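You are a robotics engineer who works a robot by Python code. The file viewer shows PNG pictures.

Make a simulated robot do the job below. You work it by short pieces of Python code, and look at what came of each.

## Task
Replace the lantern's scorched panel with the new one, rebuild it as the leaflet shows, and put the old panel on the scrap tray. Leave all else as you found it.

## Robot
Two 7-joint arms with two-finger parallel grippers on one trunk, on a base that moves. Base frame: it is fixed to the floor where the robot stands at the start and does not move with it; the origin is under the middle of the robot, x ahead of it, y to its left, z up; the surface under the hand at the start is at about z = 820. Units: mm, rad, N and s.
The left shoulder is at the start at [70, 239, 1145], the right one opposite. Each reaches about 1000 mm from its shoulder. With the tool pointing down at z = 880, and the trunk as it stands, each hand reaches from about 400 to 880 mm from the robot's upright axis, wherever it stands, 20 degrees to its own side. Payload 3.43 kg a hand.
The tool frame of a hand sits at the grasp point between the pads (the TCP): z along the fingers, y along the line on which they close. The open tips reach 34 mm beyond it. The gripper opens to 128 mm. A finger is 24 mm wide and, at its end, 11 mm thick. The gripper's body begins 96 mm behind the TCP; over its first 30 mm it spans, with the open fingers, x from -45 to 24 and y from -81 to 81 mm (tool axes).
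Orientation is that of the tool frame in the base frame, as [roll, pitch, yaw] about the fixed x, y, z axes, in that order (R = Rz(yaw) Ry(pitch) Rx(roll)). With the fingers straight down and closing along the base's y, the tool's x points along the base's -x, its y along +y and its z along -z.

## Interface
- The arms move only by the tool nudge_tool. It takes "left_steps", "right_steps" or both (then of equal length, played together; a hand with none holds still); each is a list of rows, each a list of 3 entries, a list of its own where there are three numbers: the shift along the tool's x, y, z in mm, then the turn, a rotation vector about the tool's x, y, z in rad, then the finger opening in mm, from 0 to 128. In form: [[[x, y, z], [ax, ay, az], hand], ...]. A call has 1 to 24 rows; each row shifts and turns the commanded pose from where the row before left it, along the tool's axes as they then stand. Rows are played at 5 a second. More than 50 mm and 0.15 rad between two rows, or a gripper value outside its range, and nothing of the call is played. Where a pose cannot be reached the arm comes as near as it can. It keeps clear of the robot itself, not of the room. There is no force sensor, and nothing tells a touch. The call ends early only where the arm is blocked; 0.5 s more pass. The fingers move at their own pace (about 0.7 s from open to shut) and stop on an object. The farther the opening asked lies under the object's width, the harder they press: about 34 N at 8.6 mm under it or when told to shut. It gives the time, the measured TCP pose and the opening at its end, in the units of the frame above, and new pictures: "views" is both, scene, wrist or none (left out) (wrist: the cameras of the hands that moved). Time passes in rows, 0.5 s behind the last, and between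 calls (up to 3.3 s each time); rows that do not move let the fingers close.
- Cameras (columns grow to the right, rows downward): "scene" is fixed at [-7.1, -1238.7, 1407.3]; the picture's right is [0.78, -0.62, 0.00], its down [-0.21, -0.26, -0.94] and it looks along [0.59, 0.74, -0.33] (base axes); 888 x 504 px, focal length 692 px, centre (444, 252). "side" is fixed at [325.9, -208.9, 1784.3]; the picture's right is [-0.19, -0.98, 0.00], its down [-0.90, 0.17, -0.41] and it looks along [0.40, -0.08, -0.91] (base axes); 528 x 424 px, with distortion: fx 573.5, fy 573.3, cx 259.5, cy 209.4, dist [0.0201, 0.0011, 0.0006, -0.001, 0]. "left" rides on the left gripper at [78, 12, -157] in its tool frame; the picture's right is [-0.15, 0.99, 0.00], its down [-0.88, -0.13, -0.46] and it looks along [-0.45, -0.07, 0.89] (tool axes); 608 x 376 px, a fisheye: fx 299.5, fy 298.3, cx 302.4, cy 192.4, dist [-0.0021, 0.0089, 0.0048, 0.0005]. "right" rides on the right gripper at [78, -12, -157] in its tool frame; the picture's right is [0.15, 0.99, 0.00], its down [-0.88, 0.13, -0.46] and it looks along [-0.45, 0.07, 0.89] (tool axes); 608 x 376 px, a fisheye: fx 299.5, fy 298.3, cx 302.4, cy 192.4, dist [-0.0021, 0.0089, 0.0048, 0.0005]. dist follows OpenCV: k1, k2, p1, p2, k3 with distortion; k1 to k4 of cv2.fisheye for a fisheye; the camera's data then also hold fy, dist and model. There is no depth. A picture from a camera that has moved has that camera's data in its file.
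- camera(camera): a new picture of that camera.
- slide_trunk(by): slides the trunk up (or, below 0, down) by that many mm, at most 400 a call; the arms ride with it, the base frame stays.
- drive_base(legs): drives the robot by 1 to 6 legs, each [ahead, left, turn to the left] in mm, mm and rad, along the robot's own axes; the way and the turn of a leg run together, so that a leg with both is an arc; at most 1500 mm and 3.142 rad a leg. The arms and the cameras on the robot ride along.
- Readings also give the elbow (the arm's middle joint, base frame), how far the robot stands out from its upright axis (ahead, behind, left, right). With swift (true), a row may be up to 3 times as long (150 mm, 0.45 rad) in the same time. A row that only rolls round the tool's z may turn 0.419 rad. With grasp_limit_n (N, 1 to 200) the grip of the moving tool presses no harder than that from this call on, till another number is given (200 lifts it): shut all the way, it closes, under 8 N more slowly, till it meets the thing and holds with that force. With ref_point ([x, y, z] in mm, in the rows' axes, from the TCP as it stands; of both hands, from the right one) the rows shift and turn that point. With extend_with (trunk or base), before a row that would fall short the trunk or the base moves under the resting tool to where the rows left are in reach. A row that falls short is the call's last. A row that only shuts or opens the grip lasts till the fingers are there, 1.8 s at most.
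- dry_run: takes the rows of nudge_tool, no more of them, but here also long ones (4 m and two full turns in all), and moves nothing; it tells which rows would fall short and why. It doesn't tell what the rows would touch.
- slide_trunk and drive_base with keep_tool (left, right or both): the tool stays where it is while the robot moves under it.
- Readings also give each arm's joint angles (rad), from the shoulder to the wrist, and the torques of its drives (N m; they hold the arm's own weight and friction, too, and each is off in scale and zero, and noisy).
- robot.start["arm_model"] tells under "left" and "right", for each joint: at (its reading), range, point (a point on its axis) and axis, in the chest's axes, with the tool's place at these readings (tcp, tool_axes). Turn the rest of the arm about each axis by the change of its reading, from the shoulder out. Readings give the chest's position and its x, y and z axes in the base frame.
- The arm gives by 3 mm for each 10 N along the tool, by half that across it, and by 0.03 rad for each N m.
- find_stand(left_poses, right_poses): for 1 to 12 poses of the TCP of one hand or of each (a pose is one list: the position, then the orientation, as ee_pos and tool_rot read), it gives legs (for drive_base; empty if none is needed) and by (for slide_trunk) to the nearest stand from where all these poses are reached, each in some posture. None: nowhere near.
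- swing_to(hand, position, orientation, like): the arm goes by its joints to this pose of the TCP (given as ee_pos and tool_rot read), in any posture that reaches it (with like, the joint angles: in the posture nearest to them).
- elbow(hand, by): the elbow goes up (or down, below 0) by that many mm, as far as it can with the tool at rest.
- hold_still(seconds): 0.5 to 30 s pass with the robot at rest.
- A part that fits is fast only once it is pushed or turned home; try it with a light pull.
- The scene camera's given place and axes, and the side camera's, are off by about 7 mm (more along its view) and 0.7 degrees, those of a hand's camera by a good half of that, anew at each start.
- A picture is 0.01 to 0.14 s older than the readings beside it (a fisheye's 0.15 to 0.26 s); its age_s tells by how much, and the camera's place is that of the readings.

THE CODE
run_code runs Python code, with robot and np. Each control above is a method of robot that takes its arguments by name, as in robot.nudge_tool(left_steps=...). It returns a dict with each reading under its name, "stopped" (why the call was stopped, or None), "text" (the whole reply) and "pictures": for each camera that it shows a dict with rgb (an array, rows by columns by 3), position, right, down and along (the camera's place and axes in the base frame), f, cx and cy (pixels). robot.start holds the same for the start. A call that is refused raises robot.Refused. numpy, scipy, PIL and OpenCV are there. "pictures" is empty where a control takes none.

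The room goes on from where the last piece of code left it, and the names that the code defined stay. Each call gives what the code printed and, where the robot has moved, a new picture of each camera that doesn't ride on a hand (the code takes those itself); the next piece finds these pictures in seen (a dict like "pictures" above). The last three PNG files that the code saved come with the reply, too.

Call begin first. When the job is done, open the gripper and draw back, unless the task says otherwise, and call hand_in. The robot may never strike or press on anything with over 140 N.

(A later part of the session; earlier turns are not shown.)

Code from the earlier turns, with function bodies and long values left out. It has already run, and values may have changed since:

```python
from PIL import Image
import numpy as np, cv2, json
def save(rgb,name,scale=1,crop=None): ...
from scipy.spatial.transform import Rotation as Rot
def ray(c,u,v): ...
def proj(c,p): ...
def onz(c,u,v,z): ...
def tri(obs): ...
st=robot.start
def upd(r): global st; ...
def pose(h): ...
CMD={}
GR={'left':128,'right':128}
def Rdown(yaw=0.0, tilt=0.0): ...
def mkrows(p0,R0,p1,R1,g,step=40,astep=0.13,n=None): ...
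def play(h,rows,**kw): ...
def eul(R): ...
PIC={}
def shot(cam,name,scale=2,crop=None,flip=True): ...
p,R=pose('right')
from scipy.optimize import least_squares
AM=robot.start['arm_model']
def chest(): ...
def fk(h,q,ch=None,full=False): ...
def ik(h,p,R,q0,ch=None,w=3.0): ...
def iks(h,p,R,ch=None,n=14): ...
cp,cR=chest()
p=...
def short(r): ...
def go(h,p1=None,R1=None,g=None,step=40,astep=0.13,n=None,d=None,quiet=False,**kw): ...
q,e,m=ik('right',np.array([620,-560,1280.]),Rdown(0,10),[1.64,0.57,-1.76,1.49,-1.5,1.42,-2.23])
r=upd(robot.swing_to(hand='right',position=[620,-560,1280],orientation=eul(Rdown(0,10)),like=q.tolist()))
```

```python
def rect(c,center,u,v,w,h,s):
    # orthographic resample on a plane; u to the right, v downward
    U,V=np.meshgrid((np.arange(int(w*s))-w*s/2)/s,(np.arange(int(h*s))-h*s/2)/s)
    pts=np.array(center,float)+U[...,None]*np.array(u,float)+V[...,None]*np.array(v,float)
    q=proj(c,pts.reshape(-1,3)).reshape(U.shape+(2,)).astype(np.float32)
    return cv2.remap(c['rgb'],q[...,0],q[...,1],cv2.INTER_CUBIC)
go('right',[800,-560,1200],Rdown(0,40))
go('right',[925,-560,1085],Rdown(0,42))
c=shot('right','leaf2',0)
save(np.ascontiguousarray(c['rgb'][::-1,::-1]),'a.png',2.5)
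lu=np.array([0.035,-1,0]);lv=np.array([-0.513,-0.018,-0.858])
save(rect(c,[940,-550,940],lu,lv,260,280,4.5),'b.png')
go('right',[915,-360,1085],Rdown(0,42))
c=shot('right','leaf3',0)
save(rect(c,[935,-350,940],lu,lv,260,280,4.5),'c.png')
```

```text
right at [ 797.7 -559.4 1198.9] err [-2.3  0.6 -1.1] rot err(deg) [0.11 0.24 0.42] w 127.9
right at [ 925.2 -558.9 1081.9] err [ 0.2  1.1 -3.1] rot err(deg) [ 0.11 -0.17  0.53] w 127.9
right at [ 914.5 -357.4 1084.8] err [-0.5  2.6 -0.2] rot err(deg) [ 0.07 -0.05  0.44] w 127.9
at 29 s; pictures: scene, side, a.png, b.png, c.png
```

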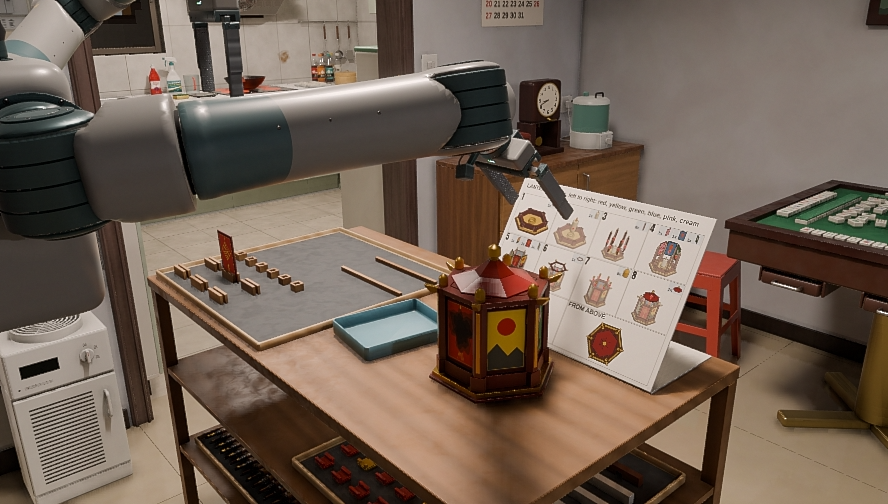

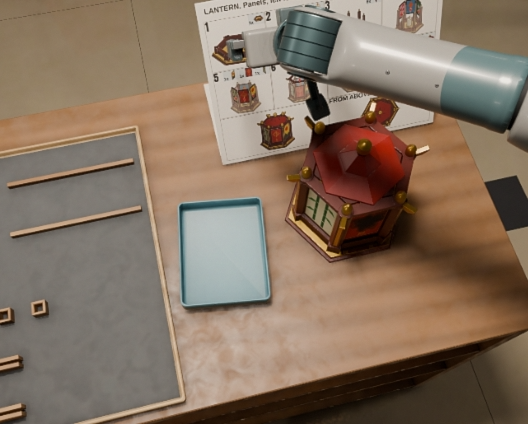

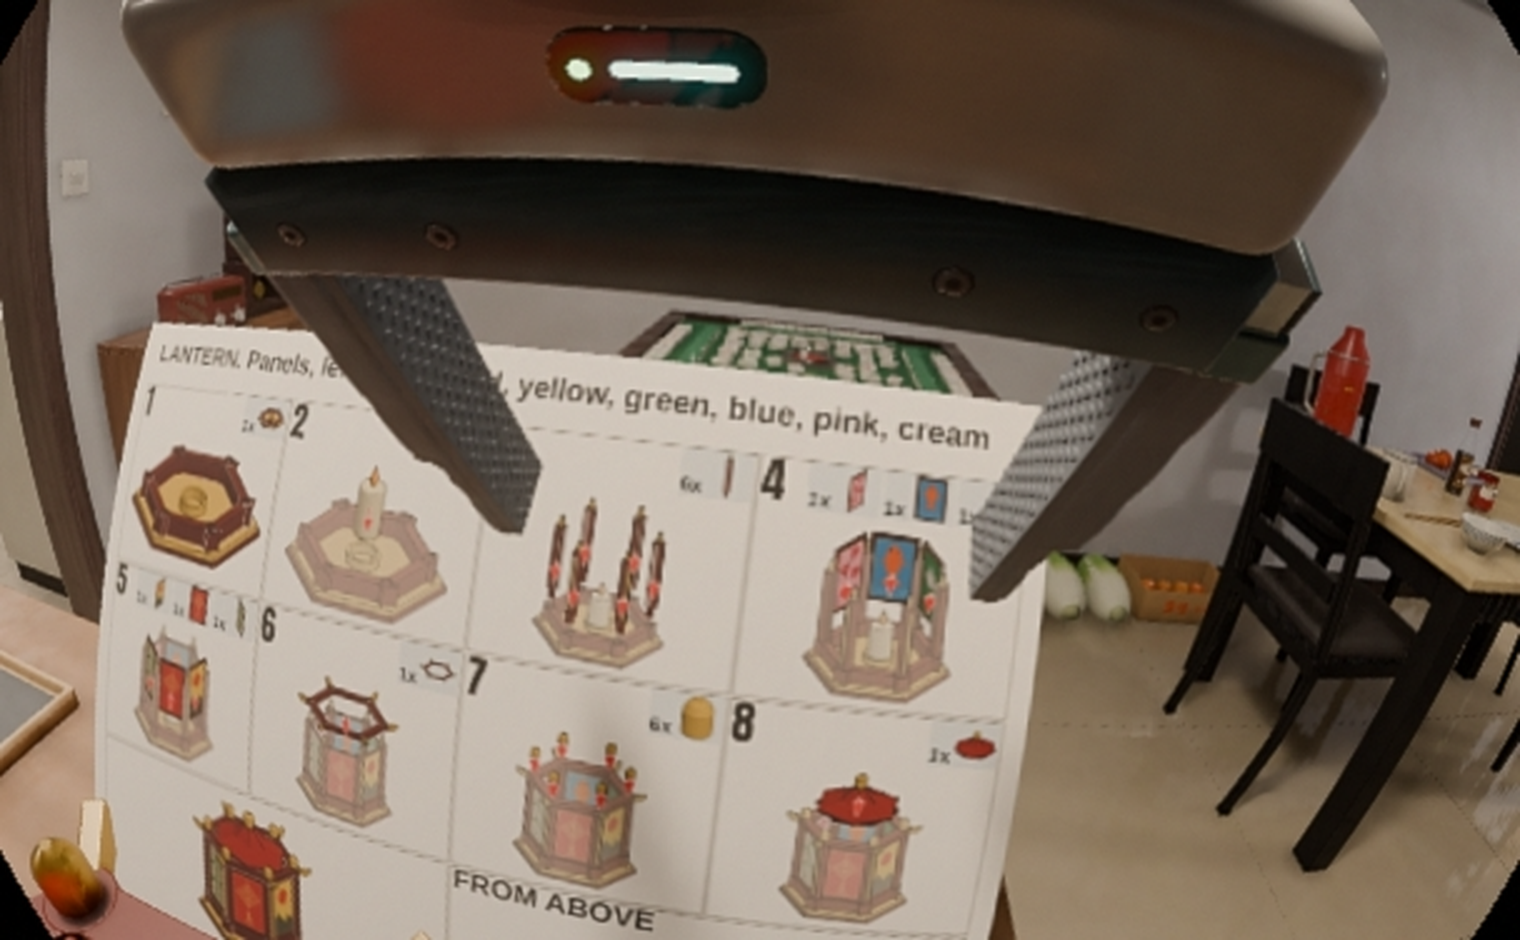

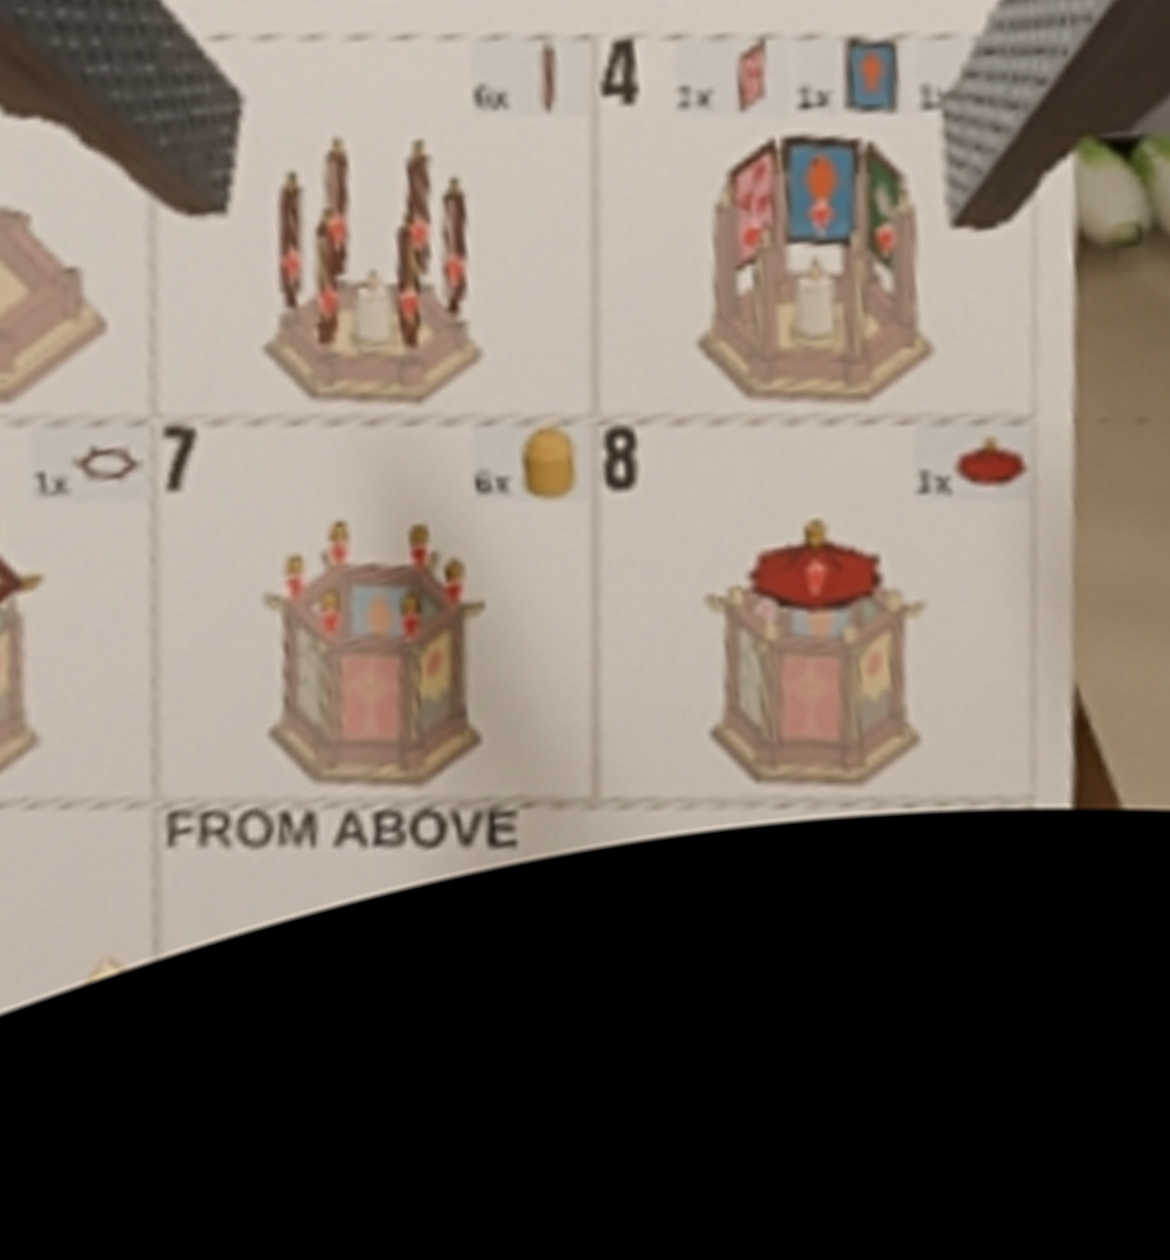

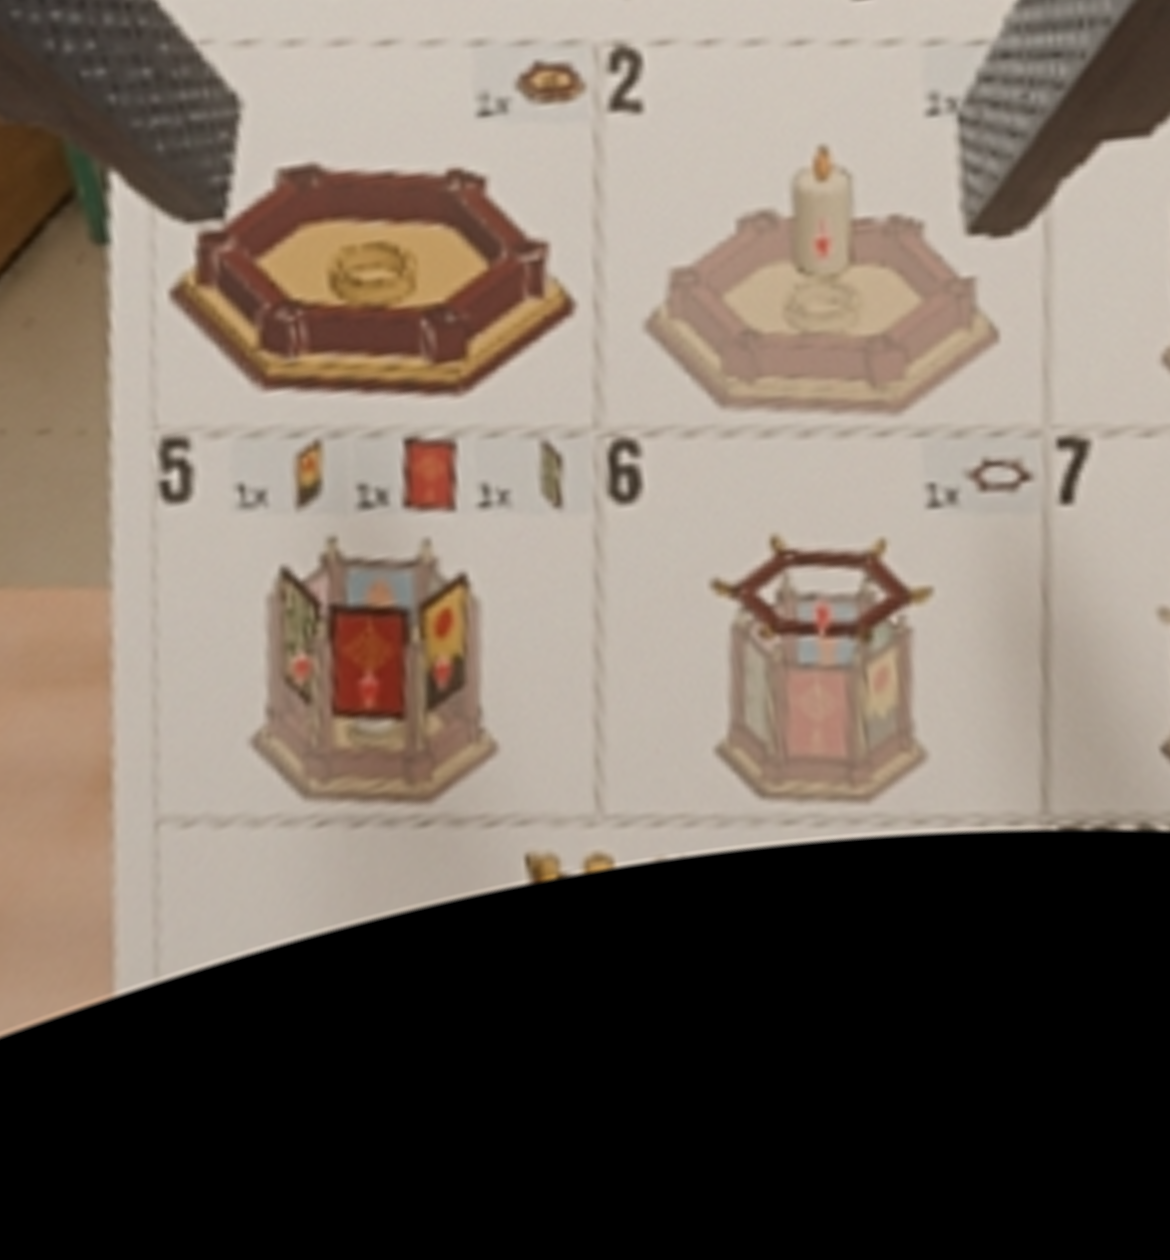

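```python
go('right',[880,-400,1160],Rdown(0,35))
go('right',[728,-447,1180],Rdown(0,0))
views=[([728,-447,1180],0,0),([715,-447,1095],0,0),([760,-447,1120],0,22),([740,-420,1110],30,10),([720,-430,1100],-30,0),([728,-440,1100],-60,0),([728,-447,1100],-90,0),([728,-480,1120],-90,20),([728,-447,1100],-135,0),([728,-447,1100],-180,0),([728,-447,1190],-180,0),([728,-447,1190],-90,0),([780,-500,1170],-45,20),([680,-380,1150],0,10),([680,-520,1150],15,15)]
CAL=[]
for i,(p,y,t) in enumerate(views):
    go('right',p,Rdown(y,t))
    robot.hold_still(seconds=0.5)
    upd(robot.hold_still(seconds=0.5))
    c=shot('right','cal%d'%i,0);CAL.append(c)
def sheet(cs,name,cols=3,scale=1):
    ims=[c['rgb'] if isinstance(c,dict) else c for c in cs]
    while len(ims)%cols: ims.append(np.zeros_like(ims[0]))
    save(np.vstack([np.hstack(ims[i:i+cols]) for i in range(0,len(ims),cols)]),name,scale)
sheet(CAL,'a.png')
save(CAL[1]['rgb'],'b.png',2.5)
```

```text
right at [ 880.2 -398.5 1158.8] err [ 0.2  1.5 -1.2] rot err(deg) [ 0.22 -0.06  0.3 ] w 127.9
right at [ 729.7 -445.4 1178.1] err [ 1.7  1.6 -1.9] rot err(deg) [0.09 0.   0.32] w 127.9
right at [ 729.3 -445.8 1178.3] err [ 1.3  1.2 -1.7] rot err(deg) [0.09 0.06 0.32] w 127.9
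right at [ 715.2 -445.7 1093.3] err [ 0.2  1.3 -1.7] rot err(deg) [0.09 0.06 0.21] w 127.9
right at [ 758.6 -446.  1118. ] err [-1.4  1.  -2. ] rot err(deg) [0.03 0.06 0.16] w 127.9
right at [ 738.4 -418.8 1107.4] err [-1.6  1.2 -2.6] rot err(deg) [0.16 0.13 0.32] w 127.9
right at [ 719.5 -428.4 1097.9] err [-0.5  1.6 -2.1] rot err(deg) [0.11 0.   0.29] w 127.9
right at [ 728.3 -438.7 1097.8] err [ 0.3  1.3 -2.2] rot err(deg) [-0.05  0.21  0.09] w 127.9
right at [ 728.5 -445.3 1099.1] err [ 0.5  1.7 -0.9] rot err(deg) [0.17 0.21 0.47] w 127.9
right at [ 727.7 -478.  1118.9] err [-0.3  2.  -1.1] rot err(deg) [ 0.12 -0.03  0.25] w 127.9
right at [ 727.8 -445.8 1099.9] err [-0.2  1.2 -0.1] rot err(deg) [0.19 0.11 0.03] w 127.9
right at [ 727.8 -445.8 1099.8] err [-0.2  1.2 -0.2] rot err(deg) [-0.15 -0.    0.11] w 127.9
right at [ 727.8 -445.7 1187.1] err [-0.2  1.3 -2.9] rot err(deg) [-0.15  0.06  0.34] w 127.9
right at [ 728.3 -446.7 1189.4] err [ 0.3  0.3 -0.6] rot err(deg) [-0.06  0.21  0.24] w 127.9
right at [ 779.6 -498.8 1167.7] err [-0.4  1.2 -2.3] rot err(deg) [0.18 0.06 0.02] w 127.9
right at [ 679.2 -378.5 1148.7] err [-0.8  1.5 -1.3] rot err(deg) [ 0.09 -0.03  0.16] w 127.9
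right at [ 680.1 -517.9 1147.2] err [ 0.1  2.1 -2.8] rot err(deg) [0.3  0.07 0.13] w 127.9
at 72 s; pictures: scene, side, a.png, b.png
```

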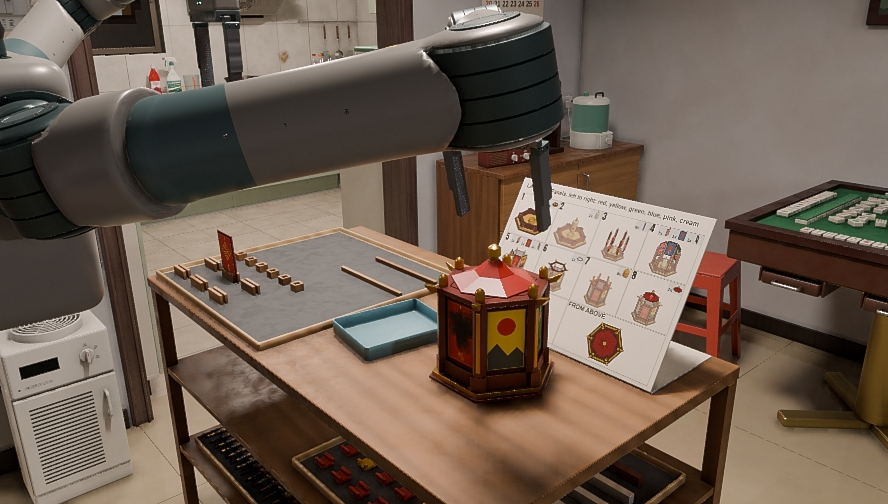

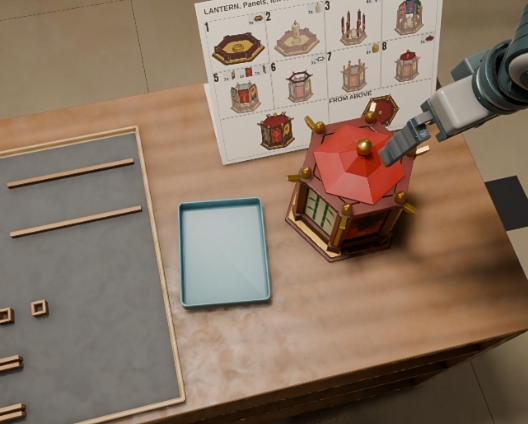

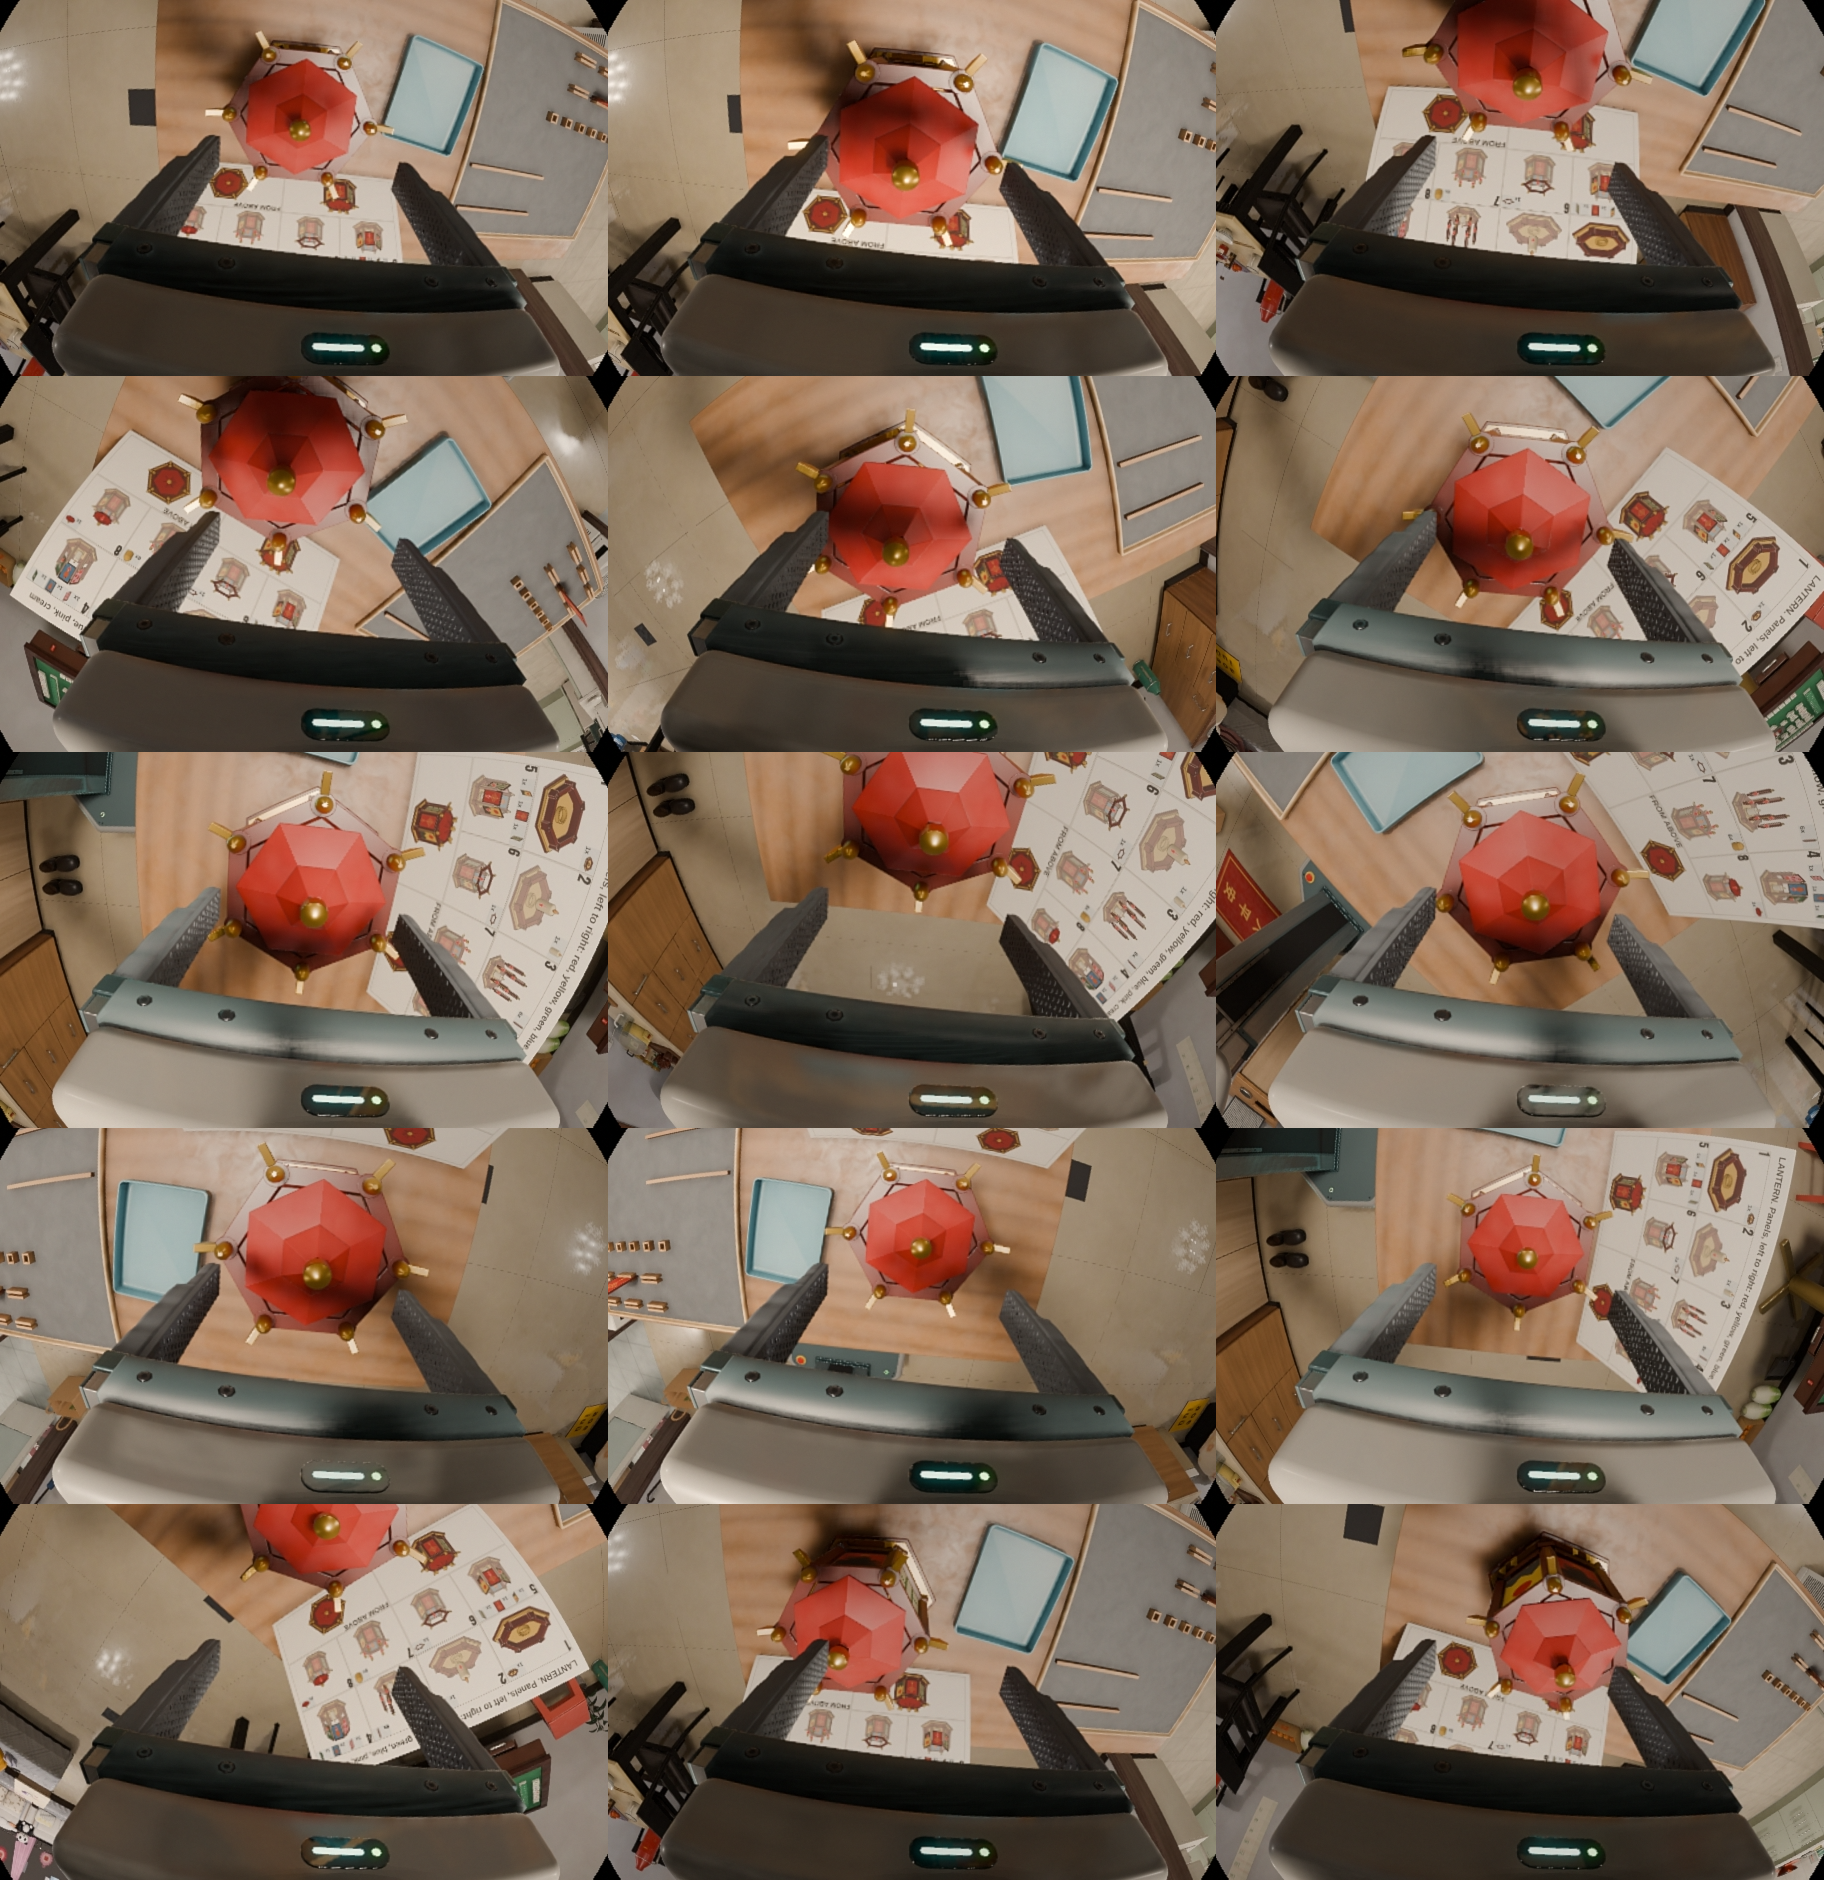

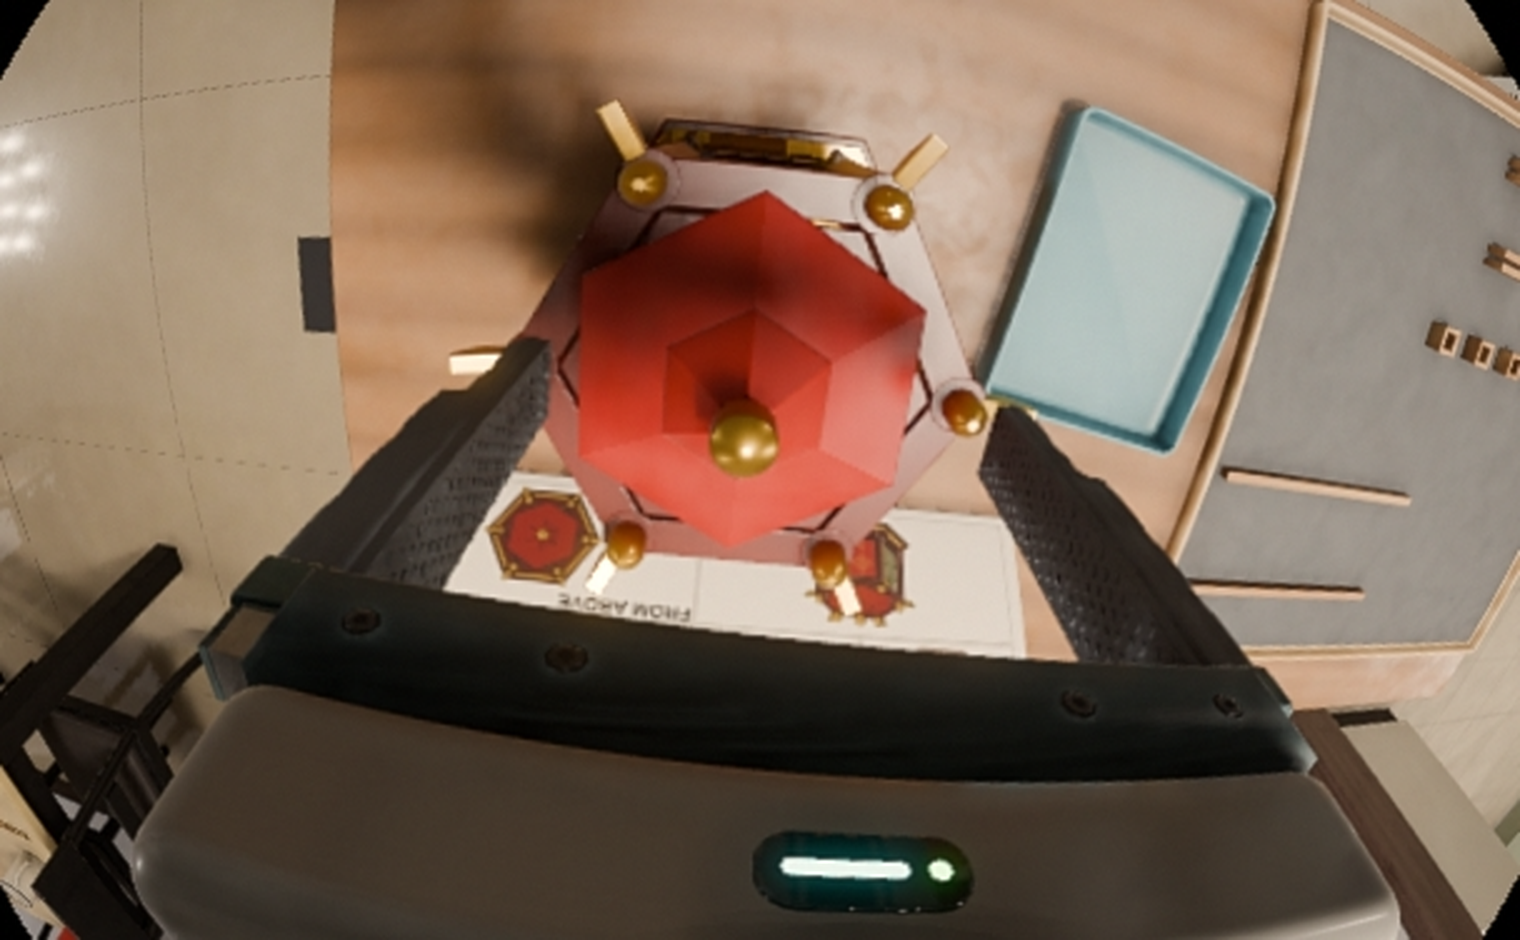

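```python
def camR(c): return np.array([c['right'],c['down'],c['along']]).T
# nominal hand-eye from the data
for c in CAL[:4]:
    p,R=c['tcp'];print(R.T@(c['position']-p),(R.T@camR(c)).T.round(4).tolist())
def gmask(h):
    m=np.full((376,608),255,np.uint8)
    poly=np.array([[0,376],[40,300],[70,250],[95,215],[165,148],[215,126],[228,132],[228,172],[190,232],[415,255],[385,190],[392,155],[410,153],[450,185],[525,265],[570,350],[575,376]])
    if h=='left': poly=poly*[-1,1]+[605,0]
    cv2.fillPoly(m,[poly.astype(np.int32)],0)
    yy,xx=np.mgrid[:376,:608];m[np.hypot(xx-302,yy-192)>320]=0
    return cv2.erode(m,np.ones((7,7),np.uint8))
def rays(c,uv):
    x=(uv[:,0]-c['cx'])/c['f'];y=(uv[:,1]-c['cy'])/c['fy'];td=np.hypot(x,y)+1e-12;t=td.copy();k=c['dist']
    for _ in range(10):
        t-= (t*(1+k[0]*t**2+k[1]*t**4+k[2]*t**6+k[3]*t**8)-td)/(1+3*k[0]*t**2+5*k[1]*t**4+7*k[2]*t**6+9*k[3]*t**8)
    s=np.sin(t)/td
    return np.stack([x*s,y*s,np.cos(t)],1)
def tracks(cs,h):
    sift=cv2.SIFT_create(contrastThreshold=0.02,enable_precise_upscale=True);M=gmask(h);F=[]
    for c in cs:
        g=cv2.cvtColor(c['rgb'],cv2.COLOR_RGB2GRAY)
        k,d=sift.detectAndCompute(g,M)
        d=np.sqrt(d/(d.sum(1,keepdims=True)+1e-9))
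        uv=np.array([x.pt for x in k]);F.append((uv,d,rays(c,uv)@camR(c).T))
    par={}
    def find(a):
        while par.setdefault(a,a)!=a: a=par[a]
        return a
    for i in range(len(cs)):
        for j in range(i):
            b=cs[i]['position']-cs[j]['position']
            D=np.sqrt(np.maximum(0,2-2*F[i][1]@F[j][1].T))
            a=D.argmin(1);s=np.sort(D,1);back=D.argmin(0)
            for u in np.where((s[:,0]<0.75*s[:,1])&(back[a]==np.arange(len(a))))[0]:
                v=a[u];d1=F[i][2][u];d2=F[j][2][v]
                A=np.stack([d1,-d2],1);t=np.linalg.lstsq(A,-b,rcond=None)[0]
                if t.min()<120 : continue
                if np.linalg.norm(A@t+b)>5+0.015*t.mean(): continue
                par[find((i,)+tuple(F[i][0][u].round(2)))]=find((j,)+tuple(F[j][0][v].round(2)))
    T={}
    for a in list(par): T.setdefault(find(a),[]).append(a)
    return [t for t in T.values() if len(t)>=3 and len({x[0] for x in t})==len(t)]
cs=CAL+[PIC['leaf1'],PIC['leaf2'],PIC['leaf3']]
T=tracks(cs,'right');print(len(T),sum(len(t) for t in T),np.bincount([x[0] for t in T for x in t]))
```

```text
[  77.82  -11.21 -157.54] [[0.143, 0.9897, 0.0016], [-0.8804, 0.128, -0.4569], [-0.4524, 0.064, 0.8896]]
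[  78.53  -11.91 -157.34] [[0.1434, 0.9896, 0.0], [-0.88, 0.1274, -0.4577], [-0.453, 0.0657, 0.8891]]
[  76.83  -10.59 -157.3 ] [[0.1472, 0.9891, 0.0031], [-0.8804, 0.1325, -0.4553], [-0.4508, 0.0643, 0.8904]]
[  76.56  -11.3  -158.39] [[0.1476, 0.989, 0.0024], [-0.8792, 0.1323, -0.4575], [-0.4528, 0.0654, 0.8892]]
688 3235 [164  83 234 185  62 210 272 222 141  35  51 265 297 149 102 260 265 238]
at 72 s; pictures: none, as the robot has not moved
```

```python
r=robot.camera(camera='right');print(r.keys());print(r['text'][:600])
from scipy.sparse import lil_matrix
def fproj(c,X):
    r_=np.hypot(X[:,0],X[:,1])+1e-12;t=np.arctan2(r_,X[:,2]);k=c['dist']
    td=t*(1+k[0]*t**2+k[1]*t**4+k[2]*t**6+k[3]*t**8)
    return np.stack([X[:,0]/r_*td*c['f']+c['cx'],X[:,1]/r_*td*c['fy']+c['cy']],1)
def ortho(M):
    u,s,v=np.linalg.svd(M);return u@v
NOM={}
NOM['right']=(np.array([78,-12,-157.]),Rot.from_matrix([ortho(c['tcp'][1].T@camR(c)) for c in cs]).mean().as_matrix())
print(np.mean([c['tcp'][1].T@(c['position']-c['tcp'][0]) for c in cs],0),np.std([c['tcp'][1].T@(c['position']-c['tcp'][0]) for c in cs],0),NOM['right'][1].T)
def BA(cs,T,mode,h='right',sp=0.5,sr=0.002):
    n=len(cs)
    if mode=='cam': P0=np.array([c['position'] for c in cs]);R0=np.array([ortho(camR(c)) for c in cs])
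    else:
        P0=np.array([c['tcp'][0]+c['tcp'][1]@NOM[h][0] for c in cs]);R0=np.array([c['tcp'][1]@NOM[h][1] for c in cs])
    X0=np.array([tri([(cs[i],u,v) for i,u,v in t])[0] for t in T])
    ci=np.array([x[0] for t in T for x in t]);pi=np.array([k for k,t in enumerate(T) for x in t]);uv=np.array([x[1:] for t in T for x in t])
    def cams(x):
        dv=x[6:6+6*n].reshape(n,6)
        Pc=P0+R0@x[:3]+dv[:,:3];Rc=Rot.from_rotvec(dv[:,3:]/1000).as_matrix()@R0@Rot.from_rotvec(x[3:6]/1000).as_matrix()
        return Pc,Rc,dv
    def res(x):
        Pc,Rc,dv=cams(x);X=x[6+6*n:].reshape(-1,3)
        return fproj(cs[0],np.einsum('nij,ni->nj',Rc[ci],X[pi]-Pc[ci]))-uv
    x=np.r_[np.zeros(6+6*n),X0.ravel()];w=np.ones(len(ci))
    import scipy.sparse as sps, scipy.sparse.linalg as spl
    pri=np.r_[[1/5]*3,[1/10]*3,np.tile([1/sp]*3+[1/(sr*1000)]*3,n),np.zeros(X0.size)]
    for it in range(14):
        e=res(x);en=np.linalg.norm(e,axis=1);sc=max(0.5,4/(it+1))
        w=np.sqrt(1/(1+(en/sc)**2)**(2 if it>6 else 1))/0.35
        rows=[];cols=[];vals=[];idx=np.arange(2*len(ci))
        def add(dx,col):
            J=((res(x+dx)-e)/1e-3*w[:,None]).ravel();rows.append(idx);cols.append(np.repeat(col,2));vals.append(J)
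        for k in range(6):
            dx=np.zeros_like(x);dx[k]=1e-3;add(dx,np.full(len(ci),k))
            dx=np.zeros_like(x);dx[6+k:6+6*n:6]=1e-3;add(dx,6+6*ci+k)
        for k in range(3):
            dx=np.zeros_like(x);dx[6+6*n+k::3]=1e-3;add(dx,6+6*n+3*pi+k)
        J=sps.csr_matrix((np.concatenate(vals),(np.concatenate(rows),np.concatenate(cols))),shape=(2*len(ci),len(x)))
        H=(J.T@J+sps.diags(pri**2+1e-6)).tocsc()
        x=x-spl.spsolve(H,J.T@(e*w[:,None]).ravel()+pri**2*x)
    e=res(x);en=np.linalg.norm(e,axis=1);Pc,Rc,dv=cams(x)
    E=np.zeros((len(x),6));E[:6]=np.eye(6);cov=spl.splu(H).solve(E)[:6]
    print(mode,'he',x[:6],'sd',np.sqrt(np.diag(cov)),'med res',np.median(en),'pose sd',dv.std(0))
    return x[:6],Pc,Rc,dv,x[6+6*n:].reshape(-1,3)
o1=BA(cs,T,'cam');o2=BA(cs,T,'tcp')
print(np.hstack([o1[3],o2[3]]))
```

```text
dict_keys(['stopped', 'text', 'taken', 'pictures'])
taken
[  77.44  -11.4  -157.41] [0.81 0.95 0.93] [[ 0.15  0.99  0.  ]
 [-0.88  0.13 -0.46]
 [-0.45  0.07  0.89]]
cam he [-5.48  3.9  -6.75 -3.77  5.19 -1.19] sd [0.21 0.5  0.52 0.74 1.01 1.34] med res 0.17115291517298792 pose sd [0.48 0.57 0.38 1.3  0.94 1.22]
tcp he [-4.77  3.5  -6.19 -4.27  4.61 -0.64] sd [0.21 0.5  0.51 0.74 1.01 1.34] med res 0.1736597530807735 pose sd [0.35 0.32 0.55 0.7  1.12 1.25]
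[[-0.72  0.12  0.02  0.2   1.11 -0.   -0.73  0.43  0.07 -0.45 -0.35 -2.57]
 [ 0.14 -0.07 -0.37 -0.85  0.94  0.29 -0.33 -0.39 -0.57  0.32 -0.54 -2.1 ]
 [-0.01 -0.72 -0.41  2.05 -0.32 -0.2   0.29  0.1  -0.36 -0.49 -0.62  0.32]
 [ 0.01 -0.27  0.26 -1.13  1.69 -0.38  0.44  0.31  1.11 -0.86 -1.88  1.41]
 [-0.27 -0.02 -0.2  -0.18  1.01 -0.72  0.23 -0.28  0.16 -0.08 -1.67  0.41]
 [ 1.02 -0.41  0.34 -1.09 -0.84  0.44 -0.11  0.39  0.73  1.37  0.42  0.99]
 [-0.05  0.71  0.43 -0.44  0.42  1.57 -0.38  0.38 -0.4  -1.35  0.18  1.99]
 [-0.67  0.53  0.08  1.12 -0.4   1.27  0.17  0.06  0.1   0.04 -1.64  0.4 ]
 [ 0.78 -0.51  0.22 -0.83 -1.56  0.7   0.02 -0.12 -0.48  0.13  1.63  1.53]
 [-0.29  0.45  0.04  3.54  1.1  -1.26  0.02  0.17 -0.62  0.57 -0.23  0.1 ]
 [-0.19 -0.22  0.16  0.3   0.05  0.71  0.09 -0.43  0.5   0.26 -0.45 -0.39]
 [-0.17  0.29 -0.9  -1.35 -0.39  0.96 -0.24 -0.39 -0.58  1.   -0.4  -1.79]
 [ 0.46 -0.6  -0.59 -1.76 -0.08 -0.68  0.16  0.11  0.46  0.44 -0.79  0.59]
 [ 0.01  0.37  0.02  0.03  1.45  1.46  0.65  0.26  0.19 -0.22 -0.32  1.51]
 [ 0.21  0.31 -0.36 -0.62  0.46 -3.1   0.05 -0.52  0.6  -0.72 -0.97 -1.08]
 [ 0.59  0.37  0.21  1.65 -1.19 -1.64  0.19 -0.42 -0.54  1.01  2.43  0.36]
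 [-0.84 -1.37  0.52  0.56 -1.03  1.37 -0.67  0.27  0.48  0.82  1.19 -0.33]
 [-0.01  1.04  0.5   0.18 -0.56  1.23  0.15  0.07 -0.83  0.07  1.04 -0.32]]
at 72 s; pictures: none, as the robot has not moved
```

```python
from PIL import ImageDraw
HE={}
def avgpose(c,h):
    p,R=c['tcp'];Pn=p+R@NOM[h][0];Rn=R@NOM[h][1]
    return (Pn+c['position'])/2,ortho(Rn+ortho(camR(c)))
def setcam(c,P_,R_):
    d=dict(c);d['position']=np.array(P_);d['right'],d['down'],d['along']=R_.T;return d
csa=[setcam(c,*avgpose(c,'right')) for c in cs]
o=BA(csa,T,'cam',sp=0.35,sr=0.0012)
HE['right']=o[0];MAPX=o[4]
CB=[setcam(c,o[1][i],o[2][i]) for i,c in enumerate(cs)]
def he(h):
    return NOM[h][0]+NOM[h][1]@HE[h][:3],NOM[h][1]@Rot.from_rotvec(HE[h][3:]/1000).as_matrix()
print(he('right'))
def cal(c,h='right'):
    P_,R_=avgpose(c,h)
    return setcam(c,P_+R_@HE[h][:3],R_@Rot.from_rotvec(HE[h][3:]/1000).as_matrix())
def toolcam(c,h='right'): return setcam(c,*he(h))
def toolof(c,h='right'):
    t,Rr=he(h);R=camR(c)@Rr.T;return c['position']-R@t,R
def overlay(c,lines=(),pts=(),crop=None,s=4,col=(0,255,255),gamma=1.0):
    crop=crop or (0,0,c['rgb'].shape[1],c['rgb'].shape[0]);crop=[int(x) for x in crop]
    rgb=(255*(c['rgb']/255.)**gamma).astype(np.uint8)
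    im=Image.fromarray(rgb).crop(crop);im=im.resize((int(im.width*s),int(im.height*s)),Image.BICUBIC);d=ImageDraw.Draw(im)
    f=lambda P_:(np.atleast_2d(proj(c,P_))+0.5-crop[:2])*s
    for L in lines:
        L=np.array(L,float);Q=np.vstack([np.linspace(L[i],L[i+1],6) for i in range(len(L)-1)])
        d.line([tuple(q) for q in f(Q)],fill=col,width=1)
    for p in pts:
        q=f(p)[0];d.line([q[0]-5,q[1],q[0]+5,q[1]],fill=(0,255,0));d.line([q[0],q[1]-5,q[0],q[1]+5],fill=(0,255,0))
    return np.array(im)
def fingers(w):
    return [[[12,s*w/2,-40],[12,s*w/2,34],[-12,s*w/2,34],[-12,s*w/2,-40]] for s in(1,-1)]+[[[12,s*w/2,34],[12,s*(w/2+11),34]] for s in(1,-1)]
save(overlay(toolcam(CB[7]),fingers(128),crop=(150,110,460,260),s=5,gamma=0.7),'a.png')
def ring(cen,r,z,a0=0,n=24):
    a=np.radians(a0)+np.arange(n+1)*2*np.pi/n
    return np.stack([cen[0]+r*np.cos(a),cen[1]+r*np.sin(a),np.full(n+1,z)],1)
m=(np.hypot(MAPX[:,0]-728,MAPX[:,1]+447)<120)&(MAPX[:,2]>940);print(MAPX[m])
m=(MAPX[:,2]>800)&(MAPX[:,2]<850);print(np.sort(MAPX[m][:,2]))
save(rect(CB[1],[728,-447,975],[0,-1,0],[-1,0,0],260,240,5),'b.png')
save(rect(CB[9],[728,-447,975],[0,-1,0],[-1,0,0],260,240,5),'c.png')
```

```text
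cam he [-5.13  3.73 -6.63 -4.13  4.66 -0.54] sd [0.16 0.39 0.38 0.55 0.67 0.9 ] med res 0.17469526542711492 pose sd [0.28 0.27 0.28 0.62 0.41 0.84]
(array([  76.95,  -17.03, -164.61]), array([[ 0.15, -0.88, -0.45],
       [ 0.99,  0.13,  0.07],
       [-0.  , -0.46,  0.89]]))
[[ 797.49 -492.84  993.41]
 [ 801.26 -483.46  988.82]
 [ 799.32 -481.58  986.07]
 [ 740.98 -456.98 1042.92]
 [ 797.38 -411.02  987.55]
 [ 795.64 -408.48  988.42]
 [ 778.62 -399.47  983.79]
 [ 671.31 -416.03  986.7 ]
 [ 737.05 -378.67  986.97]
 [ 737.28 -371.88  989.3 ]
 [ 732.71 -545.4   987.2 ]
 [ 745.77 -530.1  1002.89]
 [ 804.93 -489.49  992.55]
 [ 816.86 -475.1   984.03]
 [ 819.56 -463.49  986.1 ]
 [ 741.04 -441.45 1038.69]
 [ 681.06 -411.68  982.2 ]
 [ 727.36 -380.05  986.99]
 [ 739.19 -375.25  987.57]
 [ 815.91 -481.1   992.85]
 [ 742.01 -445.51 1041.83]
 [ 803.44 -402.4  1001.93]
 [ 742.41 -385.58  989.09]
 [ 723.33 -379.49  987.88]
 [ 725.25 -373.25  985.88]
 [ 706.2  -372.15  999.75]
 [ 814.15 -501.02  979.11]
 [ 780.96 -404.58  991.51]
 [ 671.63 -429.74  986.17]
 [ 745.82 -424.28 1006.76]
 [ 715.47 -426.06 1006.87]
 [ 659.97 -458.1   993.52]
 [ 730.22 -547.43  988.96]
 [ 723.93 -518.08  988.28]
 [ 781.87 -412.97  996.15]
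 [ 716.69 -383.71  987.78]
 [ 733.9  -367.56 1006.42]
 [ 729.77 -366.68 1008.43]
 [ 803.39 -493.28  989.57]
 [ 665.86 -424.59  987.06]
 [ 658.38 -412.87 1009.36]
 [ 663.43 -410.24  995.01]
 [ 802.53 -409.25  994.48]
 [ 674.74 -420.15  985.46]
 [ 737.71 -542.4  1001.69]
 [ 790.74 -406.19  987.  ]
 [ 671.34 -477.76  986.2 ]
 [ 762.33 -560.06  950.41]
 [ 725.67 -370.13  998.64]
 [ 724.9  -359.3   986.48]
 [ 803.08 -403.16 1002.69]
 [ 668.5  -421.71  986.46]
 [ 672.18 -412.66  987.51]
 [ 674.16 -420.39  990.25]
 [ 694.28 -392.83  995.11]
 [ 720.99 -451.42 1035.58]
 [ 737.61 -532.83 1005.53]
 [ 732.55 -442.64 1038.37]
 [ 805.69 -490.84  997.59]
 [ 804.92 -481.97  984.71]
 [ 734.68 -542.75  999.12]
 [ 716.18 -421.76 1006.19]
 [ 734.3  -450.71 1047.84]
 [ 798.85 -418.16  985.15]
 [ 799.84 -404.93  985.74]
 [ 804.67 -406.1  1010.05]
 [ 830.5  -392.79  994.46]
 [ 717.97 -417.69 1003.92]
 [ 808.56 -490.39 1010.62]
 [ 796.45 -487.25  986.51]
 [ 730.49 -376.26  986.62]
 [ 742.34 -448.83 1049.61]
 [ 658.35 -416.04  989.05]
 [ 671.54 -406.62  988.14]
 [ 727.07 -376.33  982.95]
 [ 729.65 -367.19 1009.21]
 [ 724.17 -539.24  994.86]
 [ 828.42 -394.06  982.7 ]
 [ 681.31 -411.13  990.74]
 [ 738.41 -562.2   993.26]
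 [ 724.38 -382.13  986.87]
 [ 741.99 -532.27  953.47]
 [ 727.43 -370.44  994.7 ]]
[805.56 811.57 814.6  815.2  815.81 816.37 817.59 817.99 818.63 819.35 820.26 820.35 820.5  820.78 821.54 823.57 824.73 825.09 825.66 825.79 826.89
 826.92 827.49 827.98 828.3  828.49 828.87 828.88 829.06 829.29 829.45 829.84 830.3  830.43 831.76 831.99 832.55 832.63 833.15 833.22 833.96 834.11
 834.38 834.88 835.62 835.98 836.21 836.56 836.72 837.19 837.22 837.23 838.11 839.5  839.51 839.79 840.34 840.47 840.5  840.65 840.87 842.74 844.06
 845.35 845.39 845.4  846.09 846.12 846.14 847.63 848.3  848.52 848.59 849.83]
at 72 s; pictures: a.png, b.png, c.png
```

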